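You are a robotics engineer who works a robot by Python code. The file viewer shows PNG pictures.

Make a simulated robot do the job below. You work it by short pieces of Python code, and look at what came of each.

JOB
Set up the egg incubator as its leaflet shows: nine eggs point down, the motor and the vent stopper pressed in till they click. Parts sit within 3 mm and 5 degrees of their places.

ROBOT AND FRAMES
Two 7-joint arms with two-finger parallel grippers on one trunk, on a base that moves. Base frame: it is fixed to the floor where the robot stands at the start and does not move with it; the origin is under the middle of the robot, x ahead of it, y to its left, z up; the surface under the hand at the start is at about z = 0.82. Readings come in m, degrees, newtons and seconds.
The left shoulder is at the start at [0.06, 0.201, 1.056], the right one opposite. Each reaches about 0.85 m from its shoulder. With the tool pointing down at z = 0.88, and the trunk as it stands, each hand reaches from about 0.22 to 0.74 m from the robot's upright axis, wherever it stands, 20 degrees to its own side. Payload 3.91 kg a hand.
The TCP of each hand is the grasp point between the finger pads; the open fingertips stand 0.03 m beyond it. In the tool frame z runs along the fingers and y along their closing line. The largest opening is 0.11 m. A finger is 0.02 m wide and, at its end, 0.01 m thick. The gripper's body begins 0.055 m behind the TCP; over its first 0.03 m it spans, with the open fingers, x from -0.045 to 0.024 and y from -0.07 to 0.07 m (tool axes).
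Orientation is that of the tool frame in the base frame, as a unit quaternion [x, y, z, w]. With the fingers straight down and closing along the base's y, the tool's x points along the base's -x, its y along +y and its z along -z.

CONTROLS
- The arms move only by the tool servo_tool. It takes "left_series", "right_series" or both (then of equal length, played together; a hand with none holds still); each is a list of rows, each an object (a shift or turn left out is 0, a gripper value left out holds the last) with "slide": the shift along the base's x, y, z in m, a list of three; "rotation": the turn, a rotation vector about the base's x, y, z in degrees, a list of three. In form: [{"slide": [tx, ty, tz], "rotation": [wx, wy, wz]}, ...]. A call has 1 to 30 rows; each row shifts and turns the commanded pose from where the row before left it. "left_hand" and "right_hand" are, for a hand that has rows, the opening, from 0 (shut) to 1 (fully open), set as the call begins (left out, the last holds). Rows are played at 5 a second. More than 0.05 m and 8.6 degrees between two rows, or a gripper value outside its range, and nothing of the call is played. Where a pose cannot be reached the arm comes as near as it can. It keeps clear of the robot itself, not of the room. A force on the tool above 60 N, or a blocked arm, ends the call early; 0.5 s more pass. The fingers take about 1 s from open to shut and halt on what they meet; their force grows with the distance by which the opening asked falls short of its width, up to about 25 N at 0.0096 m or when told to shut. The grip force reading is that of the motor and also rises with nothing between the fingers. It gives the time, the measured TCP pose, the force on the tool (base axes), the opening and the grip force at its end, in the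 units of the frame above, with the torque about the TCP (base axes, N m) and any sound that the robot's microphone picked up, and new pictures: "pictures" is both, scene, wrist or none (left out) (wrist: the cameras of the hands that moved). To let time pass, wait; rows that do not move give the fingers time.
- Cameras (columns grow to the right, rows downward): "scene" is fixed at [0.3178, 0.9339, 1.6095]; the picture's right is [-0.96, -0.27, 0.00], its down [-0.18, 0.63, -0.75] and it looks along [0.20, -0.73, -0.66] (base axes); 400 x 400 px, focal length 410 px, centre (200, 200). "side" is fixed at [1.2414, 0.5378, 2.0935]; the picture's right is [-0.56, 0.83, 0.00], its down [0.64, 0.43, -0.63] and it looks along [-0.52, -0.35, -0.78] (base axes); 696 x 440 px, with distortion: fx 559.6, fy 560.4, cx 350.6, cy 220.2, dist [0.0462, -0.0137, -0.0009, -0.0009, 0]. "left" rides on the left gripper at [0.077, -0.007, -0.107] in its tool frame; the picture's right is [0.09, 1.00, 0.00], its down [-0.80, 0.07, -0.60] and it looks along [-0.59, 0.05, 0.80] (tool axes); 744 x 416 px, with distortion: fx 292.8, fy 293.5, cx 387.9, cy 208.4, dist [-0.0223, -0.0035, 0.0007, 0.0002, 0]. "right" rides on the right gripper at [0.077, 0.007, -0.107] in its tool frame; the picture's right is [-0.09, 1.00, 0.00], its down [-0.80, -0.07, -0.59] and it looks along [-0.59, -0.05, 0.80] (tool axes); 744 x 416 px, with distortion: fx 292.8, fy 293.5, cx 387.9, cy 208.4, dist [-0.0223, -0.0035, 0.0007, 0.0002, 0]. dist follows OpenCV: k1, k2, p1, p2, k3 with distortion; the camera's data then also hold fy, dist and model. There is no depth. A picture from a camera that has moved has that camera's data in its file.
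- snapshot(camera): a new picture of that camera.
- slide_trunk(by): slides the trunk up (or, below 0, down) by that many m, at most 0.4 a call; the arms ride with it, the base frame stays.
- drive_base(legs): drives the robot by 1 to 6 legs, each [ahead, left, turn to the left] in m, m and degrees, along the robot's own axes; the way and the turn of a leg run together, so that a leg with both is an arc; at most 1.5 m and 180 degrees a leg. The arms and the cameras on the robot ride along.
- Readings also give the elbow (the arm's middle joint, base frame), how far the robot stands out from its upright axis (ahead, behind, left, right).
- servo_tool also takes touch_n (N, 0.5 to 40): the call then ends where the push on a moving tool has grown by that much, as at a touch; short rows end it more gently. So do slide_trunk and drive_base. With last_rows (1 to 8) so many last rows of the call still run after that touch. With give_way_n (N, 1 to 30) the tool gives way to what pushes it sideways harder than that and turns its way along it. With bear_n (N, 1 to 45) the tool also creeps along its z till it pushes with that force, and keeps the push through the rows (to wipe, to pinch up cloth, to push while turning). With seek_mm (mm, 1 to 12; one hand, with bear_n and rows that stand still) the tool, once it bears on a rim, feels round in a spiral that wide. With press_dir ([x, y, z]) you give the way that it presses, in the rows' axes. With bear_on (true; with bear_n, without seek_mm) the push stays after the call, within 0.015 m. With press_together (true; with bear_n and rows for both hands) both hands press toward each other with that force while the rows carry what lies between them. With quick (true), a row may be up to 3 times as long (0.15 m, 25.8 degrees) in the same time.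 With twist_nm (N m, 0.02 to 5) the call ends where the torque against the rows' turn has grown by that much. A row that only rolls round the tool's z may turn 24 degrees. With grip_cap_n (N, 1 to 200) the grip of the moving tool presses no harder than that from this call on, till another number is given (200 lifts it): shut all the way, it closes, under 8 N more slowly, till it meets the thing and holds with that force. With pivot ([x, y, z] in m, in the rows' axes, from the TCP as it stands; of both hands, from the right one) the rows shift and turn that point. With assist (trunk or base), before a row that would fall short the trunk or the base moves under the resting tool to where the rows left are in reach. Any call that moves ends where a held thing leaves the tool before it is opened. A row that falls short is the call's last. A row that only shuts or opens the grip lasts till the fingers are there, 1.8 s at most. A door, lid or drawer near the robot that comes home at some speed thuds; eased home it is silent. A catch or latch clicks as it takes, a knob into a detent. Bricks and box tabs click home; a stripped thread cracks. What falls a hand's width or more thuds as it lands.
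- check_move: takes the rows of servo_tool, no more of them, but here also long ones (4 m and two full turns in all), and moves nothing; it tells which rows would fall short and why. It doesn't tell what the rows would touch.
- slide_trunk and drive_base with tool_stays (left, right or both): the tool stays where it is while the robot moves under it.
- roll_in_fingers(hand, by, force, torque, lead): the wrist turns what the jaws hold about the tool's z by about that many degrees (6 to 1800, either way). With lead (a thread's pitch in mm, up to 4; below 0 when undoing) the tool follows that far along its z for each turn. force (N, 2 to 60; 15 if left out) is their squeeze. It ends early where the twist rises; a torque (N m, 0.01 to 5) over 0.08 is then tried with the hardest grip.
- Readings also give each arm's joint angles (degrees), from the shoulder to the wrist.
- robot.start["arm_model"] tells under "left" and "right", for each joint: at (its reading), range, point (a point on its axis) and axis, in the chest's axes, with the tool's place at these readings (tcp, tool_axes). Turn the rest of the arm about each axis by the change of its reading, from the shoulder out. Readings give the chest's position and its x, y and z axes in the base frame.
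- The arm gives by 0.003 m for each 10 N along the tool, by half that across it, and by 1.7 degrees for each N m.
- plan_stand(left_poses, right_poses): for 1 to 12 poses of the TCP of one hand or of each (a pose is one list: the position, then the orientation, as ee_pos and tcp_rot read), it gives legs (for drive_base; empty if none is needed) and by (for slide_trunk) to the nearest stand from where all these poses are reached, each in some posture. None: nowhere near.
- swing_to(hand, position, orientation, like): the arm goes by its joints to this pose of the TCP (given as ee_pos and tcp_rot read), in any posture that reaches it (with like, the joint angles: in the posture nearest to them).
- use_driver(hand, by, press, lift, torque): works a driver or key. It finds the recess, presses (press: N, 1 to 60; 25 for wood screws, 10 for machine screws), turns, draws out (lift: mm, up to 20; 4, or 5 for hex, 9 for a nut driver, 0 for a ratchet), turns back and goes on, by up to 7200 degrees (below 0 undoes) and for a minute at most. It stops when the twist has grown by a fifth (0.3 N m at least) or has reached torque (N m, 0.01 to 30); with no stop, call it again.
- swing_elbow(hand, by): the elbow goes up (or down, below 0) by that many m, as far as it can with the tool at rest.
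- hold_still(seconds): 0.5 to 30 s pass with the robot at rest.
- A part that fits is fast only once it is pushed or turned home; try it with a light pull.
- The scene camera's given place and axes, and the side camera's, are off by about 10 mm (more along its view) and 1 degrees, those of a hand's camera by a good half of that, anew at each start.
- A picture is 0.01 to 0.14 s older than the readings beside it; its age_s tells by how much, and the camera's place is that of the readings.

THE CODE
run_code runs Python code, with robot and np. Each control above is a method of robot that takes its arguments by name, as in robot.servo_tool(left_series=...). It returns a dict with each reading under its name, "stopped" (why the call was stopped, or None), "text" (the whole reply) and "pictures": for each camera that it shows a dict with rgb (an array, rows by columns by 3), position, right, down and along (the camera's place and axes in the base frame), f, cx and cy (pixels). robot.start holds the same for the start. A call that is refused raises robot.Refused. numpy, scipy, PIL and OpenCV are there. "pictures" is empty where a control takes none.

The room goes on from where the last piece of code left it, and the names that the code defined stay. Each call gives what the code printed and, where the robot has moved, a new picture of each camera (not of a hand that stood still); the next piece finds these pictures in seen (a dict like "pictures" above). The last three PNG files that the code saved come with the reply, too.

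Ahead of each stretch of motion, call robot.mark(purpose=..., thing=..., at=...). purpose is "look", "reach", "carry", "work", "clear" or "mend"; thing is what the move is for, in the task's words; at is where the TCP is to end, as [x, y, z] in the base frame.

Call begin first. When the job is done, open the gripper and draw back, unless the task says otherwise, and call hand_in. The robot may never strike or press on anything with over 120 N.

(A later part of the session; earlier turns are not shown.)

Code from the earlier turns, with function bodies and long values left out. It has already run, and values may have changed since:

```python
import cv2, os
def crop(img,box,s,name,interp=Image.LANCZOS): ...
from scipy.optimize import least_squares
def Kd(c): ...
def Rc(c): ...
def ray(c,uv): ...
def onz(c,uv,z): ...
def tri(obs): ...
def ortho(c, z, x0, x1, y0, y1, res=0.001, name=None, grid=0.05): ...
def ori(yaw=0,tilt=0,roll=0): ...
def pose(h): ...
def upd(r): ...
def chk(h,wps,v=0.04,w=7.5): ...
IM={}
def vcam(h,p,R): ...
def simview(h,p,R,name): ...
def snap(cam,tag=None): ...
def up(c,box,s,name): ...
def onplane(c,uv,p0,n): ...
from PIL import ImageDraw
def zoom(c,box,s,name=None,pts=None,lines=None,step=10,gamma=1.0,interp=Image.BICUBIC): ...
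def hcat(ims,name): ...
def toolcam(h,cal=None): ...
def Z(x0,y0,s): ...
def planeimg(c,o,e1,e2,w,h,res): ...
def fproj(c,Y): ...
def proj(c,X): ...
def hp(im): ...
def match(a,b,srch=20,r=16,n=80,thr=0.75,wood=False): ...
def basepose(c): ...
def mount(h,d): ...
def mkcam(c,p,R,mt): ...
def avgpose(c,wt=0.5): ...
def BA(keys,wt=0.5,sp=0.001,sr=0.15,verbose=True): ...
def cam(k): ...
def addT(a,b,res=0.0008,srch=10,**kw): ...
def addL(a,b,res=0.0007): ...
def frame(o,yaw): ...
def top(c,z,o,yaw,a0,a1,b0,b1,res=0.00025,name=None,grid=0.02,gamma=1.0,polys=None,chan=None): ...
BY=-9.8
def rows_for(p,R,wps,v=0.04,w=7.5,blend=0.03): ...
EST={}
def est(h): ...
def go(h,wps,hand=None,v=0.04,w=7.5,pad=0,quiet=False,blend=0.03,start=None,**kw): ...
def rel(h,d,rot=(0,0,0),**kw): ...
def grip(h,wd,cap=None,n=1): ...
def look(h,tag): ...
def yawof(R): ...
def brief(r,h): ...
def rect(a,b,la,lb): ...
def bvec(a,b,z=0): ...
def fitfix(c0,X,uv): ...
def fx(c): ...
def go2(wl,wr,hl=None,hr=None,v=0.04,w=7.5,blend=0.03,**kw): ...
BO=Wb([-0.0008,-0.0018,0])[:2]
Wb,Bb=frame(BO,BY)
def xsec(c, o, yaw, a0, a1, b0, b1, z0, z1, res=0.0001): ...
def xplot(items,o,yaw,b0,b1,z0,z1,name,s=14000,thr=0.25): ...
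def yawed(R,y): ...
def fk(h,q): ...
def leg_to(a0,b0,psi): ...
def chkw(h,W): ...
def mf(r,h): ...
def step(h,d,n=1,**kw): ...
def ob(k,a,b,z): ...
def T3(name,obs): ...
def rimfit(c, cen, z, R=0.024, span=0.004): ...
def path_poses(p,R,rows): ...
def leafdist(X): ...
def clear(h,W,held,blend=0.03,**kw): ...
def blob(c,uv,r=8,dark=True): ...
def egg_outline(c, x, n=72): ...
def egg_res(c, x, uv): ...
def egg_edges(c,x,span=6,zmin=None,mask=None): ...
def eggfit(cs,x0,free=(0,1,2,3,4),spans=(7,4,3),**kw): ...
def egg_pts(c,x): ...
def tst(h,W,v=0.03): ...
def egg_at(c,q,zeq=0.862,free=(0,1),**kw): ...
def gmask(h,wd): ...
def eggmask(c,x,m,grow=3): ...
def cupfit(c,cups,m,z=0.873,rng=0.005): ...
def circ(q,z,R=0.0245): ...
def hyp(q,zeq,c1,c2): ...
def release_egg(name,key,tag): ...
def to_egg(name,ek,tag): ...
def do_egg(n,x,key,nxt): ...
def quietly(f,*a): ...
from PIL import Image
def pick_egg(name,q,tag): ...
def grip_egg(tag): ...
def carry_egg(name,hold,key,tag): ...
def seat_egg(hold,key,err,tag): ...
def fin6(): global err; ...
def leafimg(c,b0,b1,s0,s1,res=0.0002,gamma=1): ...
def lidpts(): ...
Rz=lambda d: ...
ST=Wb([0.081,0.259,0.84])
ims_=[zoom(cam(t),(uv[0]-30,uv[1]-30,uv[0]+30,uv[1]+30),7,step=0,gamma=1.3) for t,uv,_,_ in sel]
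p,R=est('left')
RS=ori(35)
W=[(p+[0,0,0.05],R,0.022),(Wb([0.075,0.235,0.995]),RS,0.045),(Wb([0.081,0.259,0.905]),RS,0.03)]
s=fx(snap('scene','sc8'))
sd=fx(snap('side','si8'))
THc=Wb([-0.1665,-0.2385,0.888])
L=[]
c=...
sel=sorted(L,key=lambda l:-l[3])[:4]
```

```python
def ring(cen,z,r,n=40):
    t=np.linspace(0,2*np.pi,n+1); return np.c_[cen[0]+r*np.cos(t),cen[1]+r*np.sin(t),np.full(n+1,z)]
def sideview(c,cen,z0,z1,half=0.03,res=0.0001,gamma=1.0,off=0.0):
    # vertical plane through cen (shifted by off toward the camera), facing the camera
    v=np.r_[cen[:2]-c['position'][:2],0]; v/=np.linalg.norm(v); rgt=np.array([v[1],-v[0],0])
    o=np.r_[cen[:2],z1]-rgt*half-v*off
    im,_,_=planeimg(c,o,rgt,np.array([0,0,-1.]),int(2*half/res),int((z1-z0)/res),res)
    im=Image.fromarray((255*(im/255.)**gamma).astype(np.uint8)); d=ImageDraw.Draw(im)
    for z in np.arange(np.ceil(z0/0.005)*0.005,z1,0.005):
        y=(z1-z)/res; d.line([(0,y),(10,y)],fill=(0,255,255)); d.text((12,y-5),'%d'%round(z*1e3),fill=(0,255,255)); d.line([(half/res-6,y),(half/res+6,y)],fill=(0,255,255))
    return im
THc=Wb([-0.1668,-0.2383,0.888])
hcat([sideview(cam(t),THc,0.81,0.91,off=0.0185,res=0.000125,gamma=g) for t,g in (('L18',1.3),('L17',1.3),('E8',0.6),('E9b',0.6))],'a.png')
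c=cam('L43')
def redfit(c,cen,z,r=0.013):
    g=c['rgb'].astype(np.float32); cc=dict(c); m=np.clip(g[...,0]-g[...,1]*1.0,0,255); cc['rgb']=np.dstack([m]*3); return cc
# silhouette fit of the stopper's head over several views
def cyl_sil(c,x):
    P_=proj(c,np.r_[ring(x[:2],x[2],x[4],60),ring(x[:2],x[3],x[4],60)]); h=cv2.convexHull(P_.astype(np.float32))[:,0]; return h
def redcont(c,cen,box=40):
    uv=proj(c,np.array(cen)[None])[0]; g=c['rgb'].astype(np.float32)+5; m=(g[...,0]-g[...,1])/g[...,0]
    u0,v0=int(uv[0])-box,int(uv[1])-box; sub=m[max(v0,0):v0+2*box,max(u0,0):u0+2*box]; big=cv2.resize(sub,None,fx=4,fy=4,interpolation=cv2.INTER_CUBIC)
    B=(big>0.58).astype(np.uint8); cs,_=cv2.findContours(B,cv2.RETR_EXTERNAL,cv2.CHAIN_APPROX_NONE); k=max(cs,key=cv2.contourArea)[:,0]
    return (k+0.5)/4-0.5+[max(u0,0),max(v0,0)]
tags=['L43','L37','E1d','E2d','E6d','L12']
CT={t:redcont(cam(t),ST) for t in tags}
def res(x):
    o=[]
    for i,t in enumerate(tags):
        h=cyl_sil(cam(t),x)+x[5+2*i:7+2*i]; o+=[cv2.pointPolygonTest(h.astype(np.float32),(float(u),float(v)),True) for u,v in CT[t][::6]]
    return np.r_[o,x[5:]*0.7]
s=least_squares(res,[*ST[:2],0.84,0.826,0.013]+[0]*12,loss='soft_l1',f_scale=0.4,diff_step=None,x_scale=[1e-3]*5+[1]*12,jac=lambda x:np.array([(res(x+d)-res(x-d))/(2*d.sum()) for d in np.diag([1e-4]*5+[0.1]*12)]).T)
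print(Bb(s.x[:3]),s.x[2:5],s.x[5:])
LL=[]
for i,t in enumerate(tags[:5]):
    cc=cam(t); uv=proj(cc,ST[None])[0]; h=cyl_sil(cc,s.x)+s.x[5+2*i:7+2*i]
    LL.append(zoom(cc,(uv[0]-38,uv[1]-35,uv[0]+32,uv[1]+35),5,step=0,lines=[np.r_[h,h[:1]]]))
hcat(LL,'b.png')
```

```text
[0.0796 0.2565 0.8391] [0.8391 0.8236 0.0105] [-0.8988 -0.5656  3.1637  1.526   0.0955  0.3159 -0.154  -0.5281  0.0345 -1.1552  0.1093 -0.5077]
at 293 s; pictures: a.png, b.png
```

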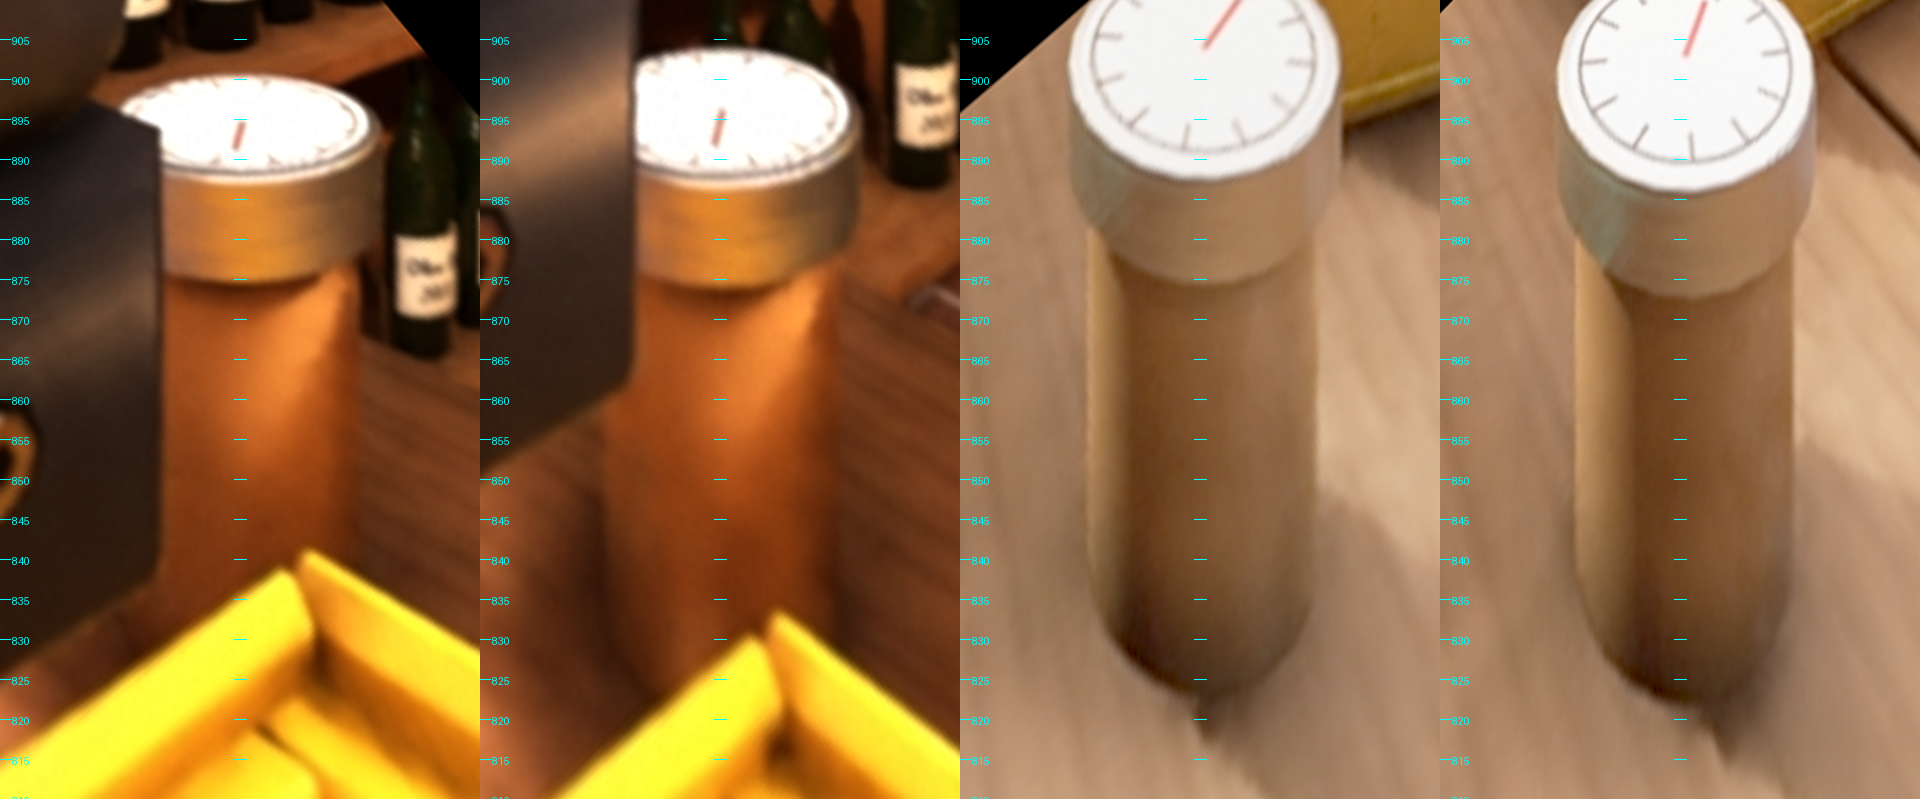

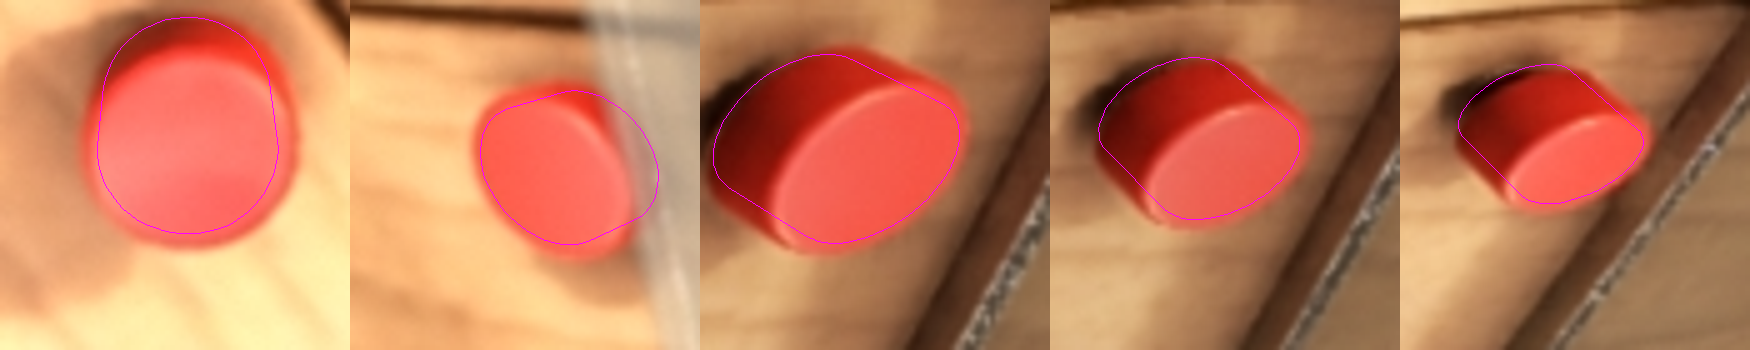

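```python
def topfit(c,cen,z,r,span=0.003,chan=None):
    cc=dict(c); g=c['rgb'].astype(np.float32); m=np.clip(g[...,0]-g[...,1]+60,0,255); cc['rgb']=np.dstack([m]*3); return rimfit(cc,cen,z,R=r,span=span)
ST=Wb([0.0800,0.2575,0.84])
hcat([sideview(cam(t),ST,0.81,0.87,half=0.022,off=0.0125,res=0.0001,gamma=g) for t,g in (('E1d',0.8),('E2d',0.8),('E6d',0.8),('L30',1.0))],'a.png')
hcat([top(cam(t),0.840,BO,BY,0.06,0.10,0.238,0.278,0.0001,grid=0.005,gamma=1.2) for t in ('L43','L39','E1d','L12')],'b.png')
for t in ('L43','L39','E1d','L12'): print(Bb(cam(t)['position']))
```

```text
[0.0372 0.2028 0.9994]
[0.0377 0.4062 1.0189]
[-0.0174  0.079   1.0153]
[-0.1078  0.2649  1.1265]
at 293 s; pictures: a.png, b.png
```

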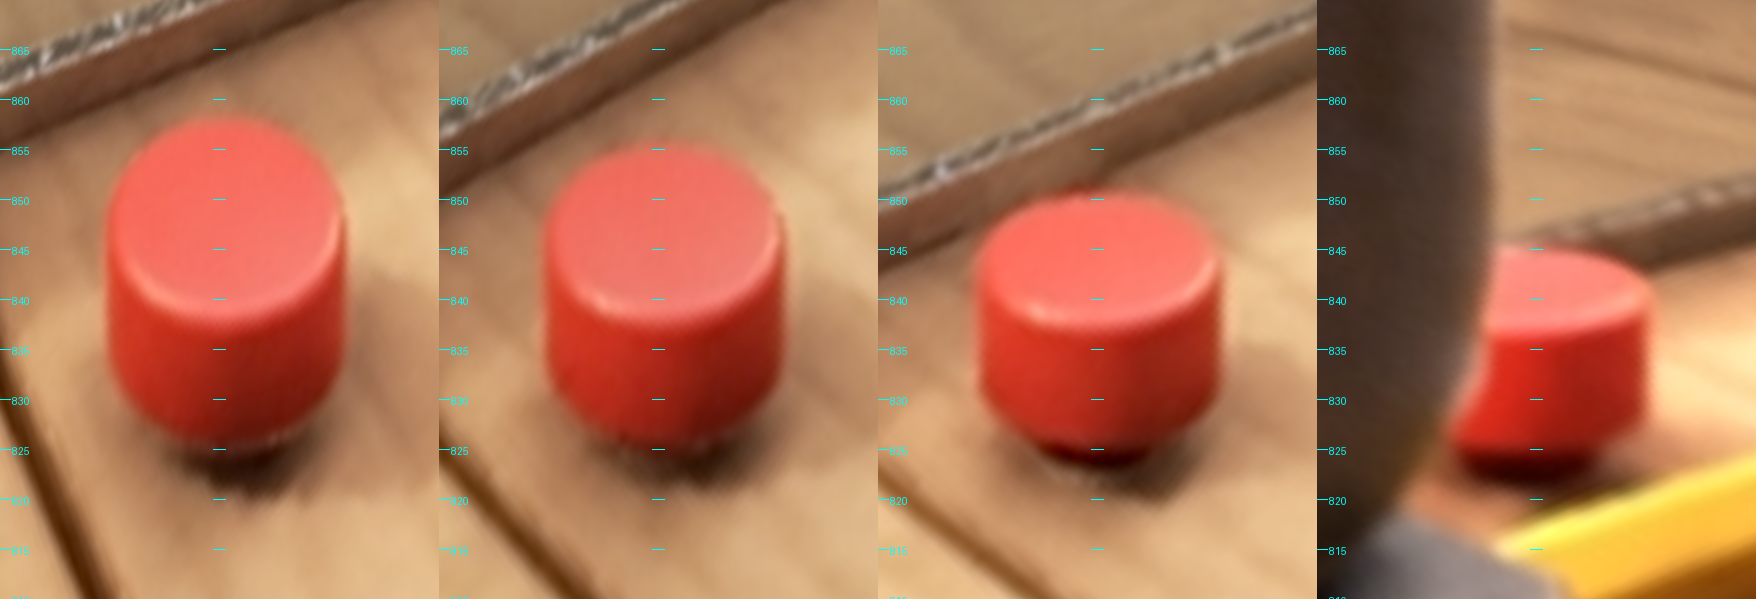

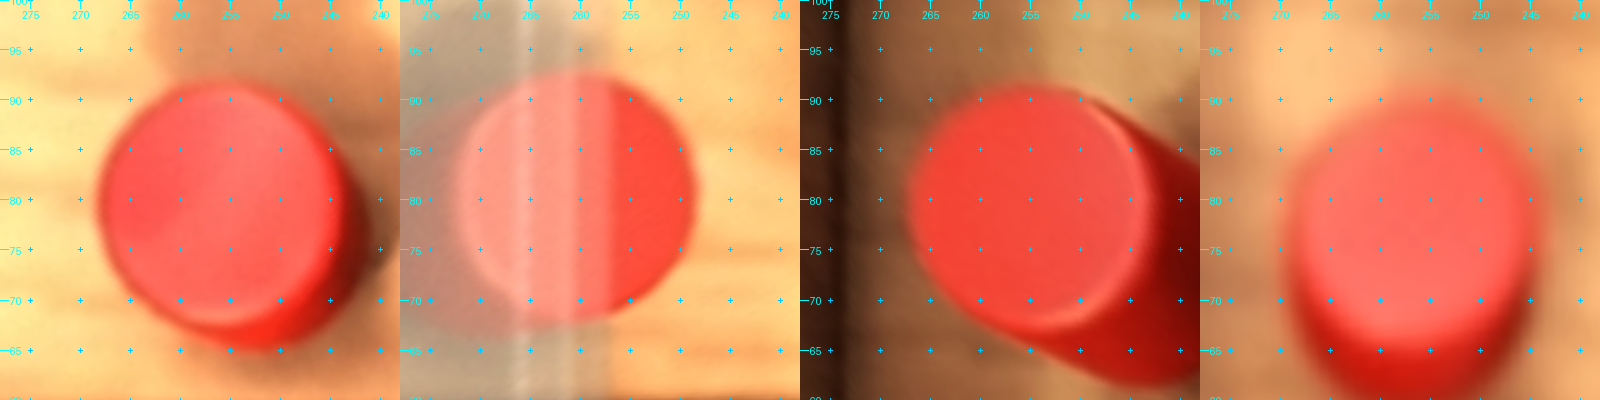

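```python
RT=ori(50); TG=Wb([-0.1668,-0.2383,0.9065]); HT=Wb([-0.0005,0.0375,0.931])
W=[(TG+[0,0,0.05],RT,0.025),(TG+[0,0,0.022],RT,0.015)]
p,R=est('right'); rows=rows_for(p,R,W+[(TG,RT),(TG+[0,0,0.14],RT),(HT+[0,0,0.12],RT),(HT+[0,0,0.03],RT)],0.06,14,0.01)
t=robot.check_move(right_series=rows)['text']; print(t)
if 'every row' in t:
    robot.mark(purpose='reach',thing='thermometer',at=TG.tolist())
    r=go('right',W,blend=0.015,w=8)
    c=look('right','R44'); q,rad=rimfit(c,THc,0.8875,R=0.0185,span=0.003); print(Bb(q),rad,Bb(EST['right'][0]))
    zoom(c,(280,60,520,260),4,'a.png',step=0,lines=[proj(c,ring(q,0.8875,rad))])
```

```text
every row is in reach
right t=295.0 pos [ 0.3021 -0.1437  0.9275] yaw 50.1 z [-0.0035  0.0028 -1.    ] F [-0.8, -0.6, 0.4] T [0.01, 0.0, 0.0] open 0.0535 gf 0.0 stop None
R44 est [ 0.303  -0.1443  0.9278] read [ 0.3021 -0.1437  0.9275] yaw 50.06 z [-0.0032  0.0012 -1.    ]
[-0.1659 -0.2376  0.8875] 0.018269274563572357 [-0.1662 -0.2387  0.9278]
at 295 s; pictures: scene, right, side, a.png
```

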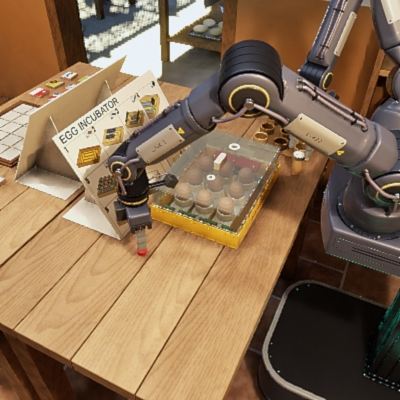

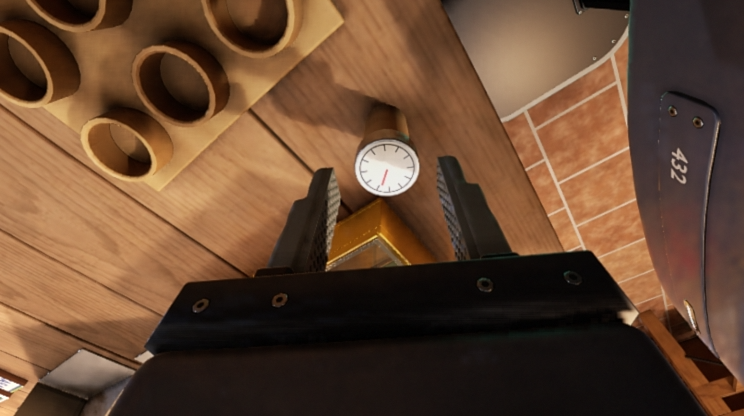

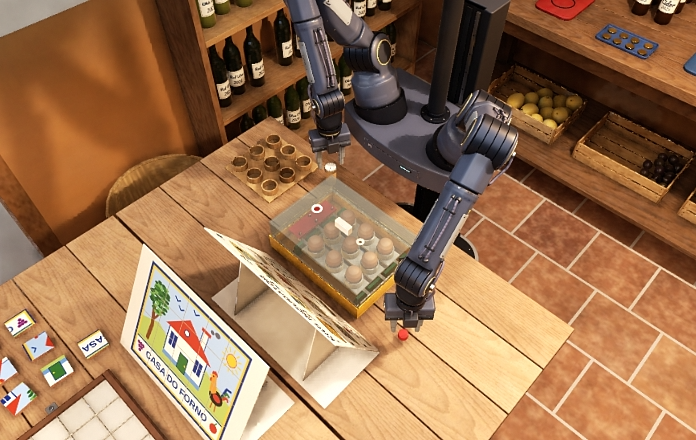

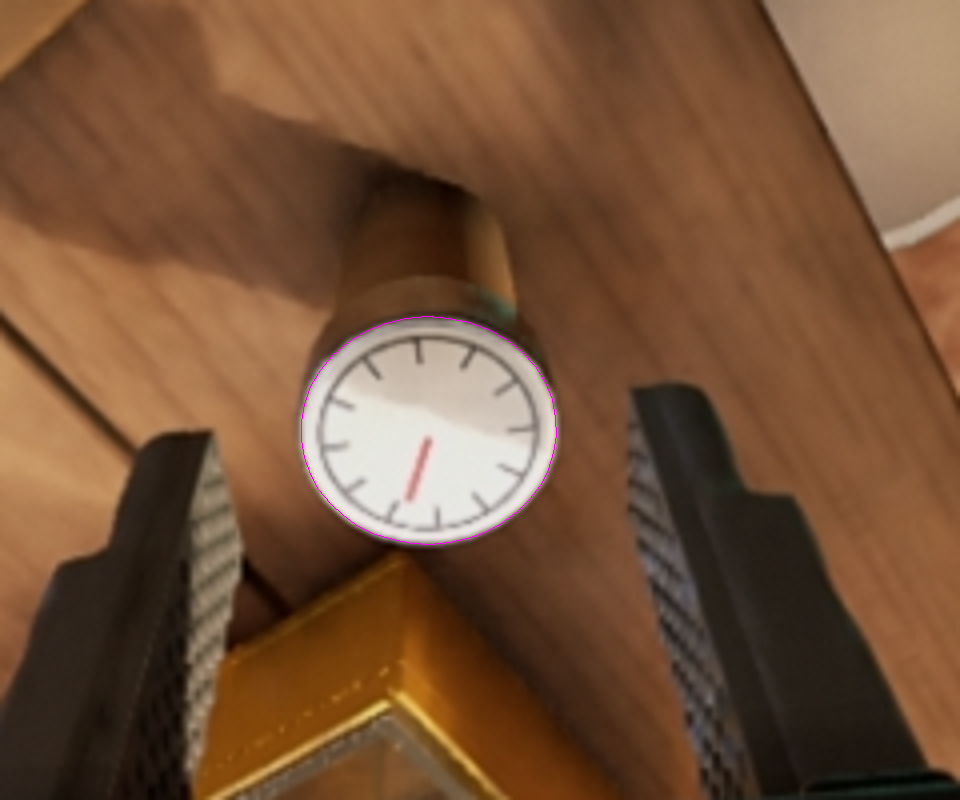

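```python
TG=Wb([-0.1661,-0.2378,0.9070])
r=go('right',[(TG,RT,0.009)])
r=grip('right',0,cap=14)
c=look('right','R45'); q,rad=rimfit(c,THc,0.8875,R=0.0183,span=0.002); p,R=EST['right']; print(Bb(q),rad,Bb(p),R.inv().apply(q-p))
holdT=R.inv().apply(q-p)
zoom(c,(280,80,520,280),4,'a.png',step=0,lines=[proj(c,ring(q,0.8875,rad))])
```

```text
right t=296.1 pos [ 0.3028 -0.1437  0.9078] yaw 50.0 z [ 0.0036  0.0017 -1.    ] F [0.4, -0.2, -0.9] T [-0.01, 0.0, 0.01] open 0.0535 gf 0.0 stop None
right t=297.3 pos [ 0.3025 -0.1438  0.9081] yaw 50.0 z [ 0.0045 -0.0001 -1.    ] F [-0.3, 0.7, -0.4] T [0.02, 0.06, 0.0] open 0.0365 gf 11.8 stop None
R45 est [ 0.3023 -0.1433  0.9082] read [ 0.3025 -0.1438  0.9081] yaw 49.92 z [ 0.0033 -0.0009 -1.    ]
[-0.1666 -0.2374  0.8875] 0.018383762766495212 [-0.1671 -0.2379  0.9082] [-0.0006 -0.0001  0.0207]
at 297 s; pictures: scene, right, side, a.png
```

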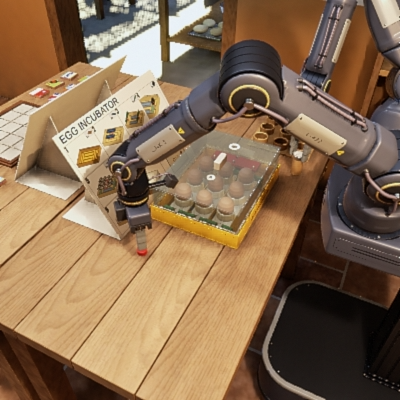

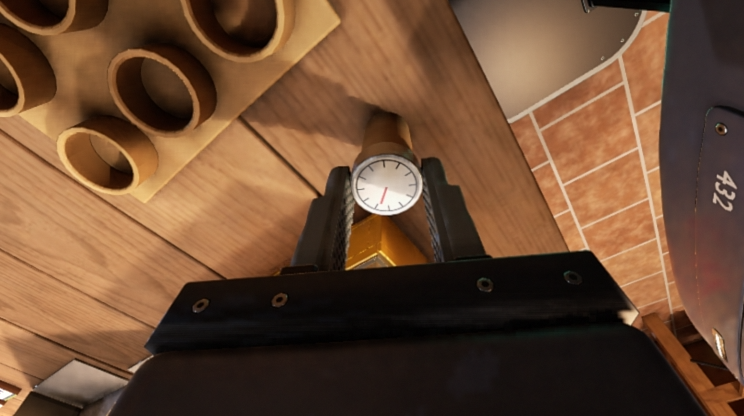

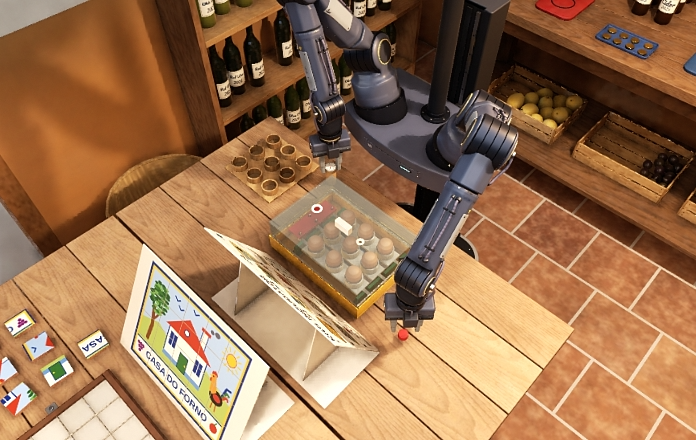

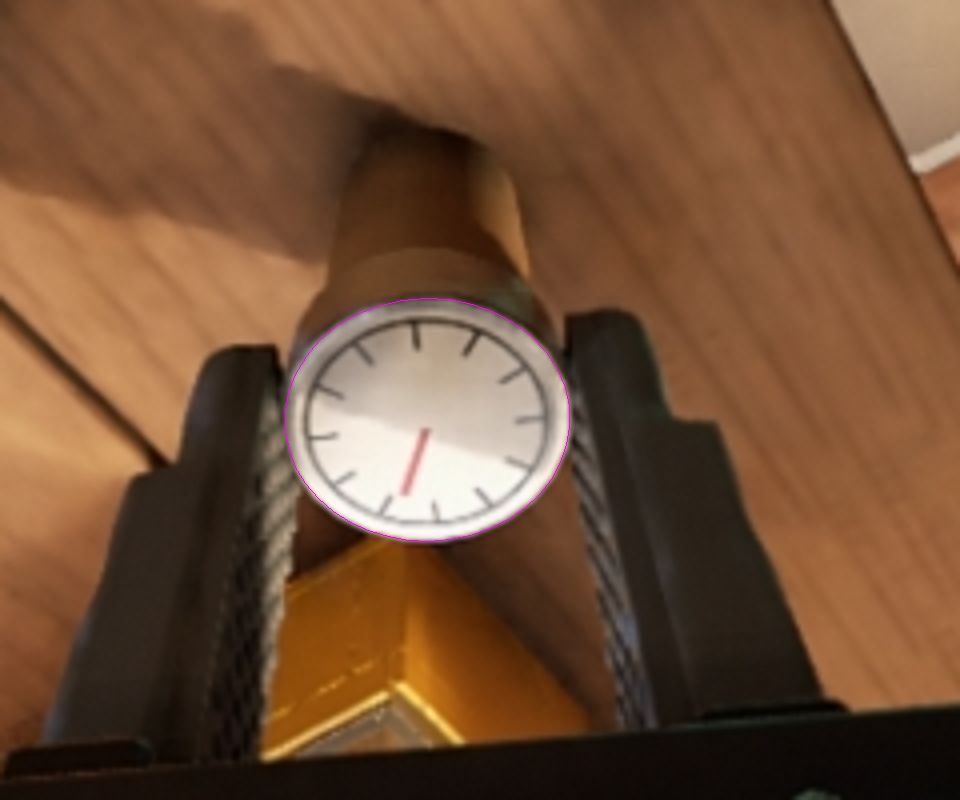

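```python
p,R=est('right'); t=HT-R.apply(holdT); t[2]=1.028
robot.mark(purpose='carry',thing='thermometer',at=[t[0],t[1],0.965])
W=[(p+[0,0,0.06],R,0.014),(p+[0,0,0.15],R,0.03),(t+[0,0,0.034],R,0.045),(t,R,0.012)]
PP=path_poses(p,R,rows_for(p,R,W,blend=0.02))
print([np.round(Bb(a)-[0,0,0.089],3).tolist() for a,b in PP])
r=go('right',W,blend=0.02)
c=look('right','R46'); p,R2=EST['right']
zoom(c,(310,80,470,240),6,'a.png',step=0,gamma=0.9,pts=proj(c,np.array([p+R2.apply(holdT+[0,0,0.013+L_]) for L_ in (0.04,0.045,0.05,0.055)]+[HT])))
s=fx(snap('scene','sc9')); sd=fx(snap('side','si9'))
hcat([zoom(s,(180,110,260,200),8,step=0),zoom(sd,(320,170,400,260),8,step=0)],'b.png')
```

```text
[[-0.167, -0.238, 0.824], [-0.167, -0.238, 0.828], [-0.167, -0.238, 0.833], [-0.167, -0.238, 0.837], [-0.167, -0.238, 0.841], [-0.167, -0.238, 0.846], [-0.167, -0.238, 0.85], [-0.167, -0.238, 0.855], [-0.167, -0.238, 0.859], [-0.167, -0.238, 0.865], [-0.167, -0.238, 0.871], [-0.167, -0.238, 0.876], [-0.167, -0.238, 0.885], [-0.167, -0.238, 0.893], [-0.167, -0.238, 0.901], [-0.167, -0.238, 0.911], [-0.167, -0.238, 0.92], [-0.167, -0.238, 0.93], [-0.167, -0.237, 0.94], [-0.166, -0.237, 0.949], [-0.166, -0.236, 0.959], [-0.16, -0.226, 0.963], [-0.154, -0.216, 0.966], [-0.147, -0.205, 0.97], [-0.14, -0.193, 0.97], [-0.133, -0.181, 0.97], [-0.125, -0.169, 0.97], [-0.118, -0.156, 0.97], [-0.11, -0.144, 0.971], [-0.103, -0.132, 0.971], [-0.096, -0.12, 0.971], [-0.088, -0.107, 0.971], [-0.081, -0.095, 0.971], [-0.073, -0.083, 0.971], [-0.066, -0.071, 0.972], [-0.059, -0.058, 0.972], [-0.051, -0.046, 0.972], [-0.044, -0.034, 0.972], [-0.036, -0.022, 0.972], [-0.029, -0.009, 0.972], [-0.022, 0.003, 0.973], [-0.014, 0.015, 0.973], [-0.01, 0.022, 0.969], [-0.006, 0.029, 0.966], [-0.001, 0.037, 0.962], [-0.001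, 0.037, 0.958], [-0.001, 0.037, 0.954], [-0.001, 0.037, 0.95], [-0.001, 0.037, 0.947], [-0.001, 0.037, 0.943], [-0.001, 0.037, 0.939]]
right t=301.7 pos [0.5133 0.1005 1.027 ] yaw 50.0 z [ 0.0036  0.0017 -1.    ] F [0.3, -0.3, -0.1] T [-0.02, -0.03, 0.04] open 0.0363 gf 15.1 stop None
R46 est [0.5132 0.0999 1.0277] read [0.5133 0.1005 1.027 ] yaw 49.92 z [ 0.0038  0.0004 -1.    ]
at 302 s; pictures: scene, right, side, a.png, b.png
```

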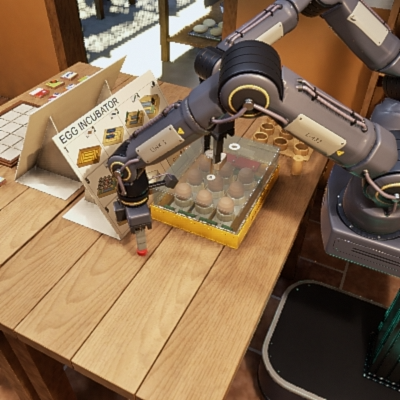

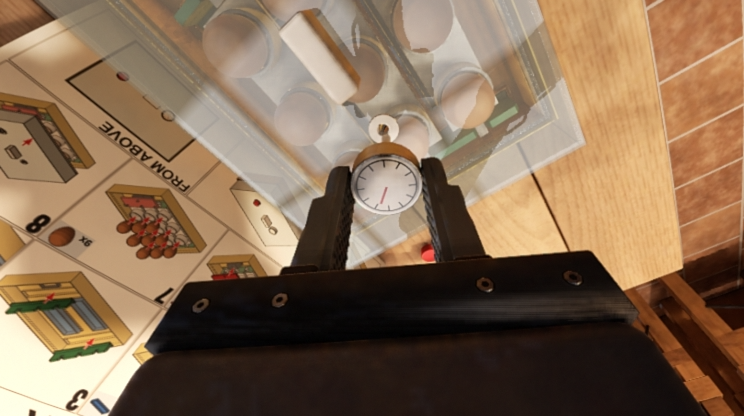

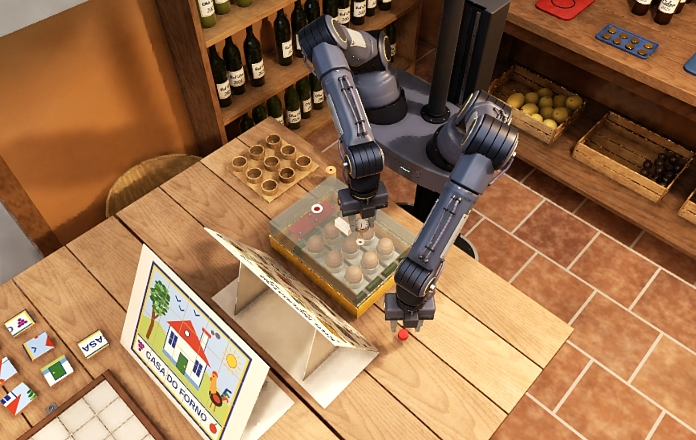

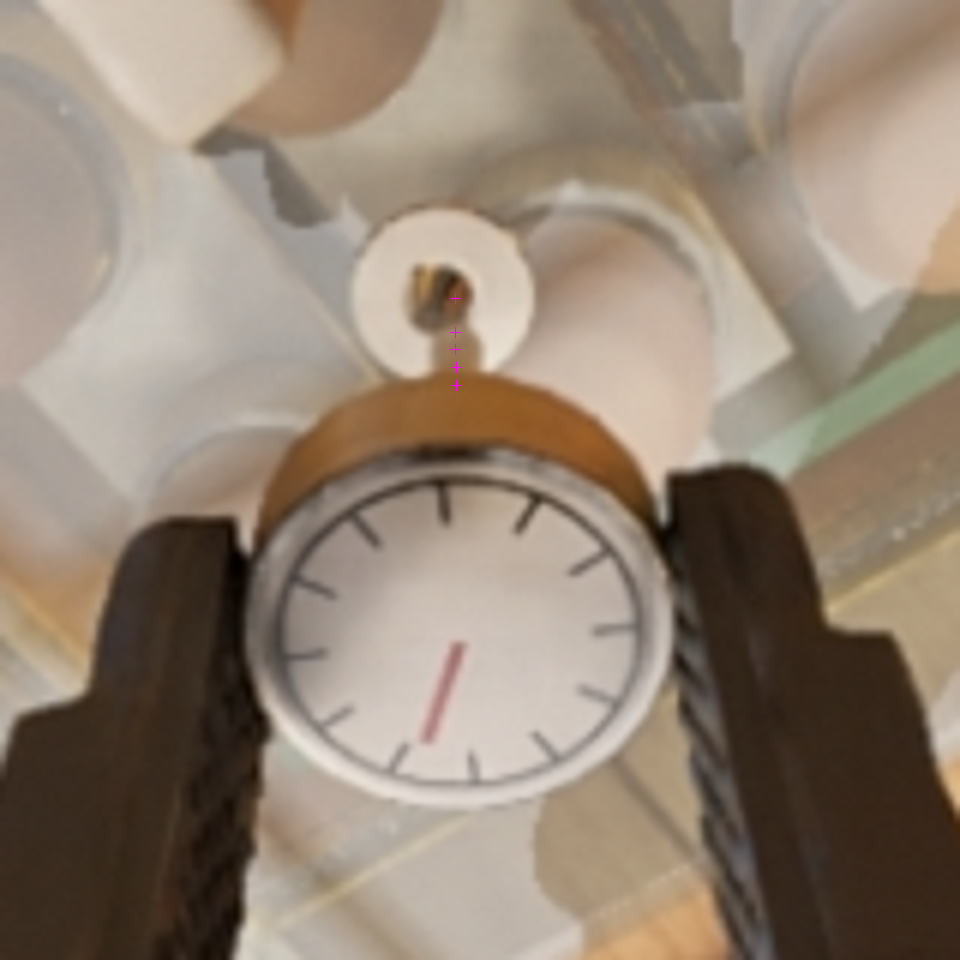

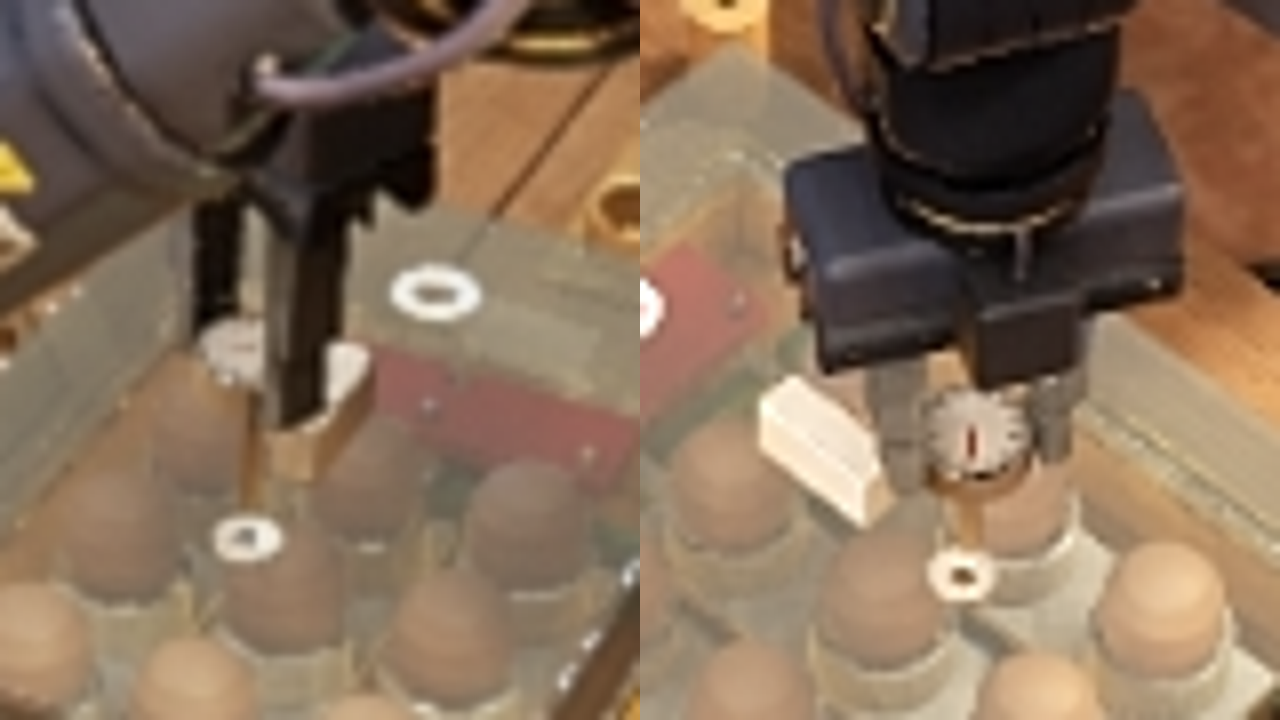

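```python
ZR=0.932
def therm_err(c):
    p,R=EST['right']
    q,rad=rimfit(c,HT,ZR,R=0.0115,span=0.003)
    X=p+R.apply(holdT); d,rd=rimfit(c,X,X[2],R=0.0183,span=0.002)
    tip=d+R.apply([0,0,0.013+0.053])
    print('ring',Bb(q),round(rad,4),'dial',Bb(d),round(rd,4),'tip',Bb(tip)); e=q-tip; e[2]=0; print('err tool',R.inv().apply(e)*1e3)
    return e,q,tip
e,q,tip=therm_err(c)
p,R=EST['right']; R0=R
r=go('right',[(p+e+[0,0,-0.0055],R,0.004)])
c=look('right','R47'); e,q,tip=therm_err(c)
zoom(c,(345,100,425,170),12,'a.png',step=0,gamma=1.2,pts=proj(c,np.array([tip,q])),lines=[proj(c,ring(q,ZR,0.0115)),proj(c,ring(q,ZR,0.004)),proj(c,ring(tip,tip[2],0.003))])
s=fx(snap('scene','sc9')); sd=fx(snap('side','si9'))
hcat([zoom(s,(195,150,235,200),14,step=0),zoom(sd,(340,210,380,260),14,step=0)],'b.png')
```

```text
ring [0.0006 0.0363 0.932 ] 0.0109 dial [-0.0001  0.0379  1.007 ] 0.0183 tip [0.0002 0.038  0.941 ]
err tool [ 1.2413 -1.2441 -0.0001]
right t=302.6 pos [0.5153 0.099  1.022 ] yaw 50.0 z [ 0.0027 -0.001  -1.    ] F [-0.1, 0.4, -0.6] T [0.01, 0.01, -0.01] open 0.0363 gf 14.6 stop None
R47 est [0.5146 0.0984 1.0222] read [0.5153 0.099  1.022 ] yaw 49.99 z [ 0.0024 -0.0011 -1.    ]
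ring [0.0019 0.0363 0.932 ] 0.0108 dial [0.0014 0.0366 1.0015] 0.0183 tip [0.0016 0.0366 0.9355]
err tool [ 0.0469 -0.4077  0.001 ]
at 303 s; pictures: scene, right, side, a.png, b.png
```

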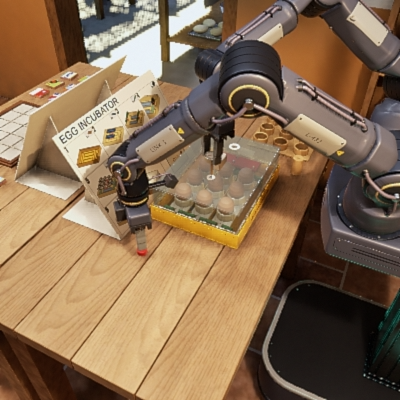

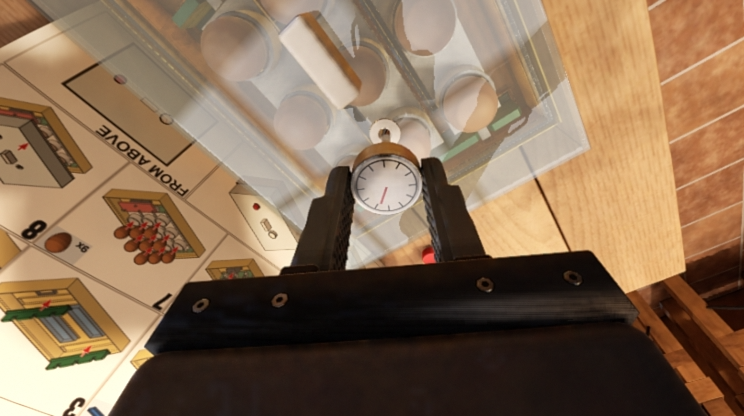

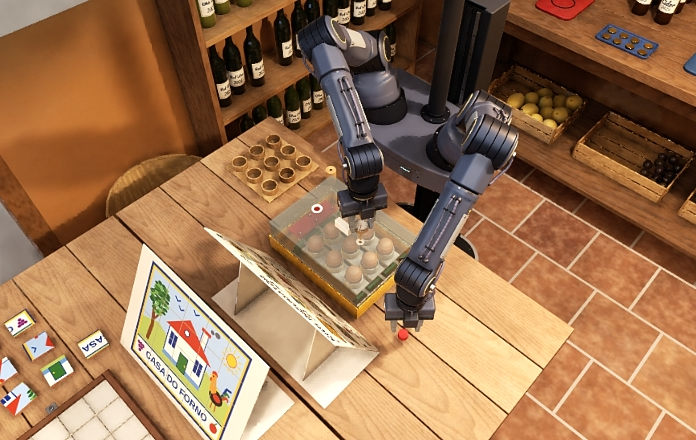

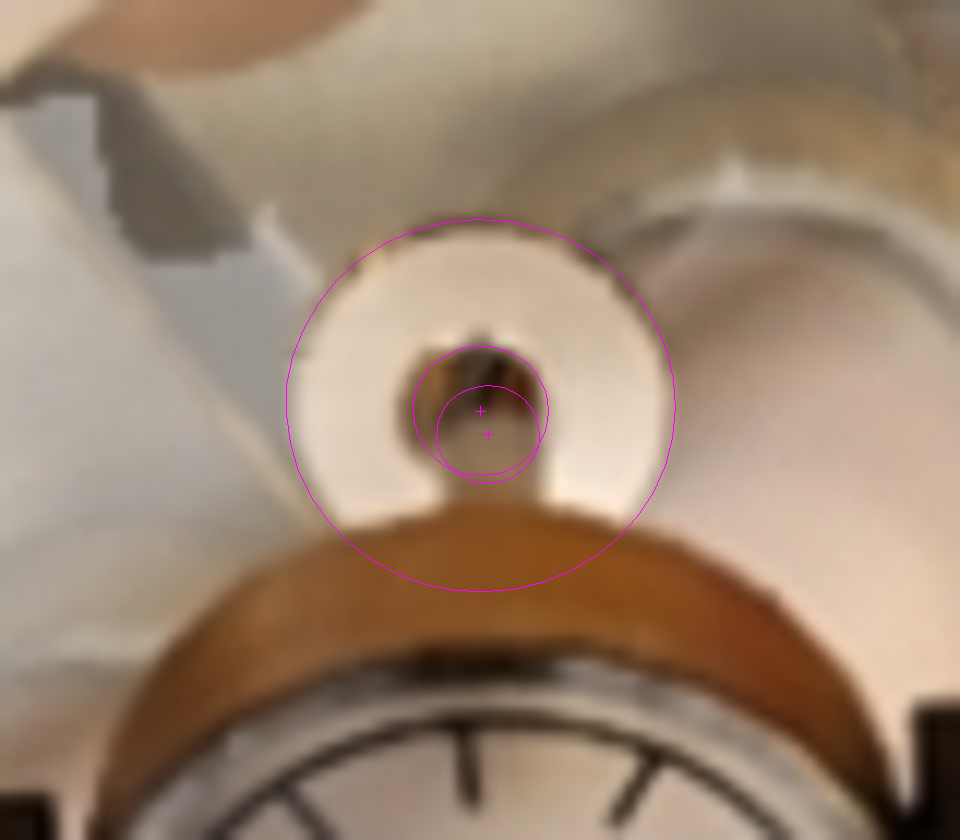

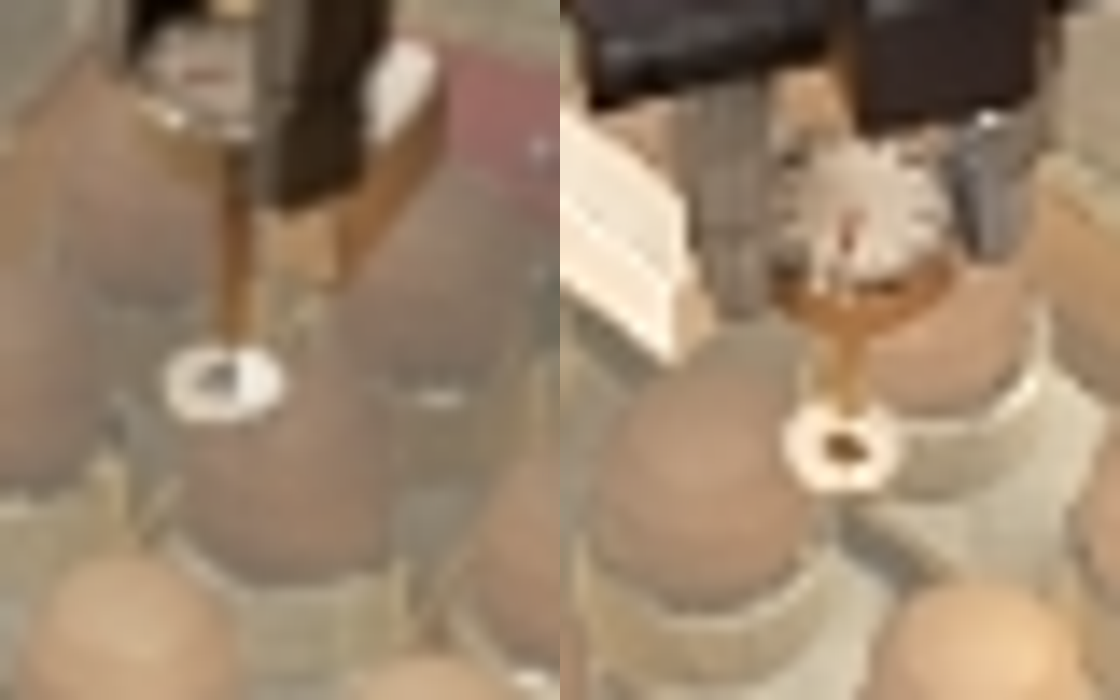

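```python
p,R=EST['right']; q=p+R.apply([-0.0004,-0.0009,0])
r=go('right',[(np.r_[q[:2],1.019],R,0.002),(np.r_[q[:2],1.008],R,0.003),(np.r_[q[:2],0.972],R,0.005),(np.r_[q[:2],0.962],R,0.003)],blend=0.002,touch_n=2.5)
print([l for l in r['text'].split('\n') if 'heard' in l])
c=look('right','R48'); p,R=EST['right']; print('dial bottom z',(p+R.apply(holdT))[2]-0.013,Bb(p))
s=fx(snap('scene','sc9')); sd=fx(snap('side','si9'))
hcat([zoom(s,(185,145,245,205),12,step=0),zoom(sd,(330,205,390,265),12,step=0)],'b.png')
```

```text
right t=306.4 pos [0.5139 0.0984 0.965 ] yaw 50.0 z [ 0.0036  0.0017 -1.    ] F [-0.3, 0.3, -1.0] T [0.03, 0.04, -0.02] open 0.0363 gf 14.6 stop stopped in row 16 (right hand): the force on the tool changed by as much as was asked; the commanded pose now lies on the row's line, as far along as the tool got
    ["stopped in row 16 (right hand): the force on the tool changed by as much as was asked; the commanded pose now lies on the row's line, as far along as the tool got"]
[]
R48 est [0.5135 0.0984 0.9652] read [0.5139 0.0984 0.965 ] yaw 49.93 z [ 0.0019  0.     -1.    ]
dial bottom z 0.9314480078082218 [-0.0001  0.0363  0.9652]
at 306 s; pictures: scene, right, side, b.png
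```

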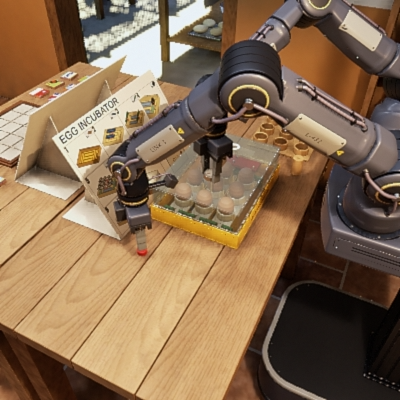

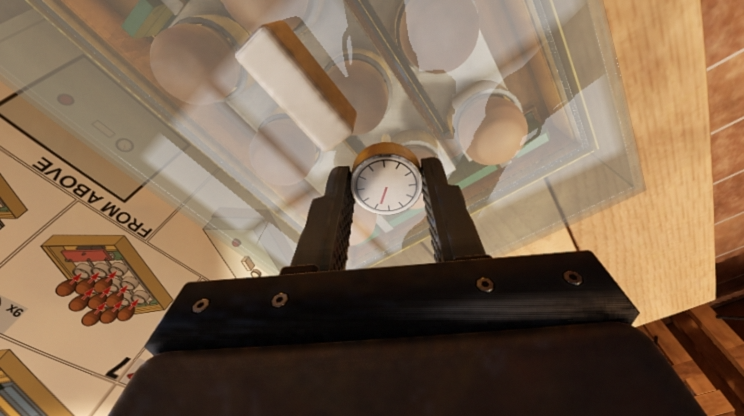

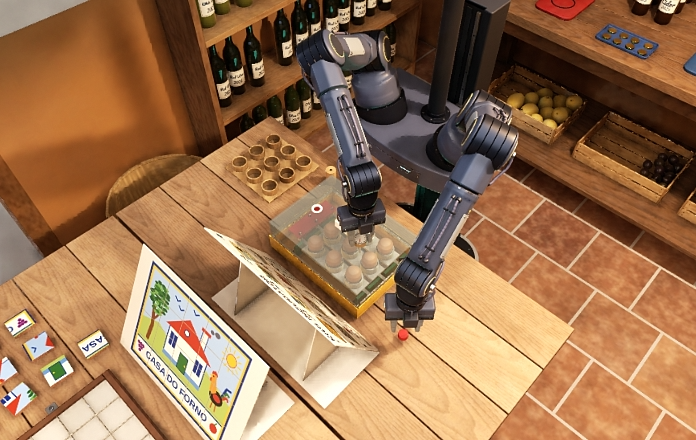

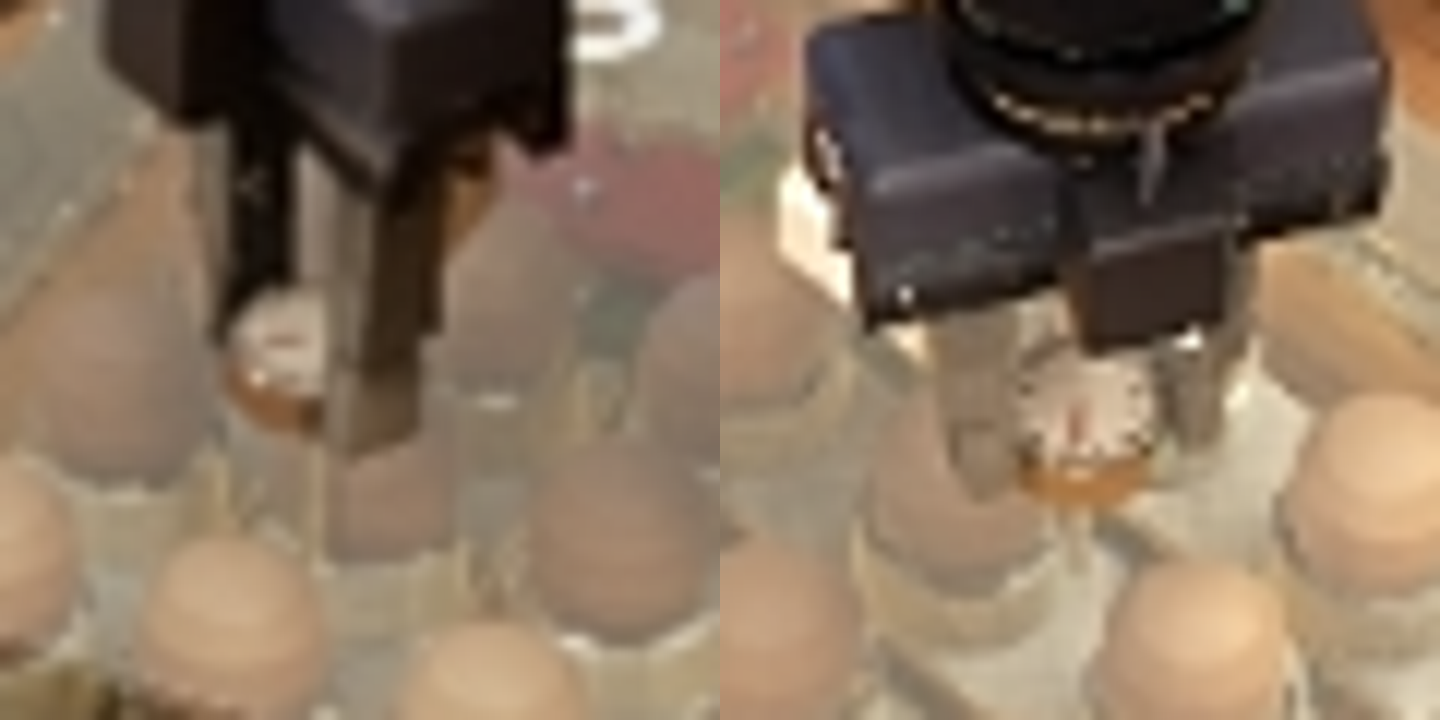

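```python
p,R=est('right'); RP=Wb([-0.18,-0.33,1.04])
robot.mark(purpose='clear',thing='thermometer',at=RP.tolist())
r=grip('right',0.052)
c=look('right','R49'); d,rd=rimfit(c,p,0.9443,R=0.0183,span=0.003); print('dial',Bb(d),rd)
W=[(p+[0,0,0.06],R,0.02),(RP,R,0.045)]
tst('right',W)
r=go('right',W,blend=0.02)
s=fx(snap('scene','sc9')); sd=fx(snap('side','si9'))
hcat([zoom(s,(185,135,255,205),10,step=0),zoom(sd,(305,195,385,265),10,step=0)],'b.png')
```

```text
right t=307.1 pos [0.5144 0.099  0.9649] yaw 50.0 z [ 0.0027 -0.001  -1.    ] F [0.2, 0.2, 0.1] T [-0.05, -0.01, 0.0] open 0.0525 gf 0.0 stop None
R49 est [0.5147 0.0982 0.9655] read [0.5144 0.099  0.9649] yaw 49.90 z [ 0.0017 -0.0017 -1.    ]
dial [0.0016 0.0364 0.9443] 0.018268325726710773
right 12 every row is in reach
right t=310.1 pos [ 0.2733 -0.232   1.0405] yaw 49.9 z [ 0.0063  0.0007 -1.    ] F [0.2, -0.1, -0.2] T [0.02, -0.02, 0.01] open 0.0525 gf 0.1 stop None
at 310 s; pictures: scene, right, side, b.png
```

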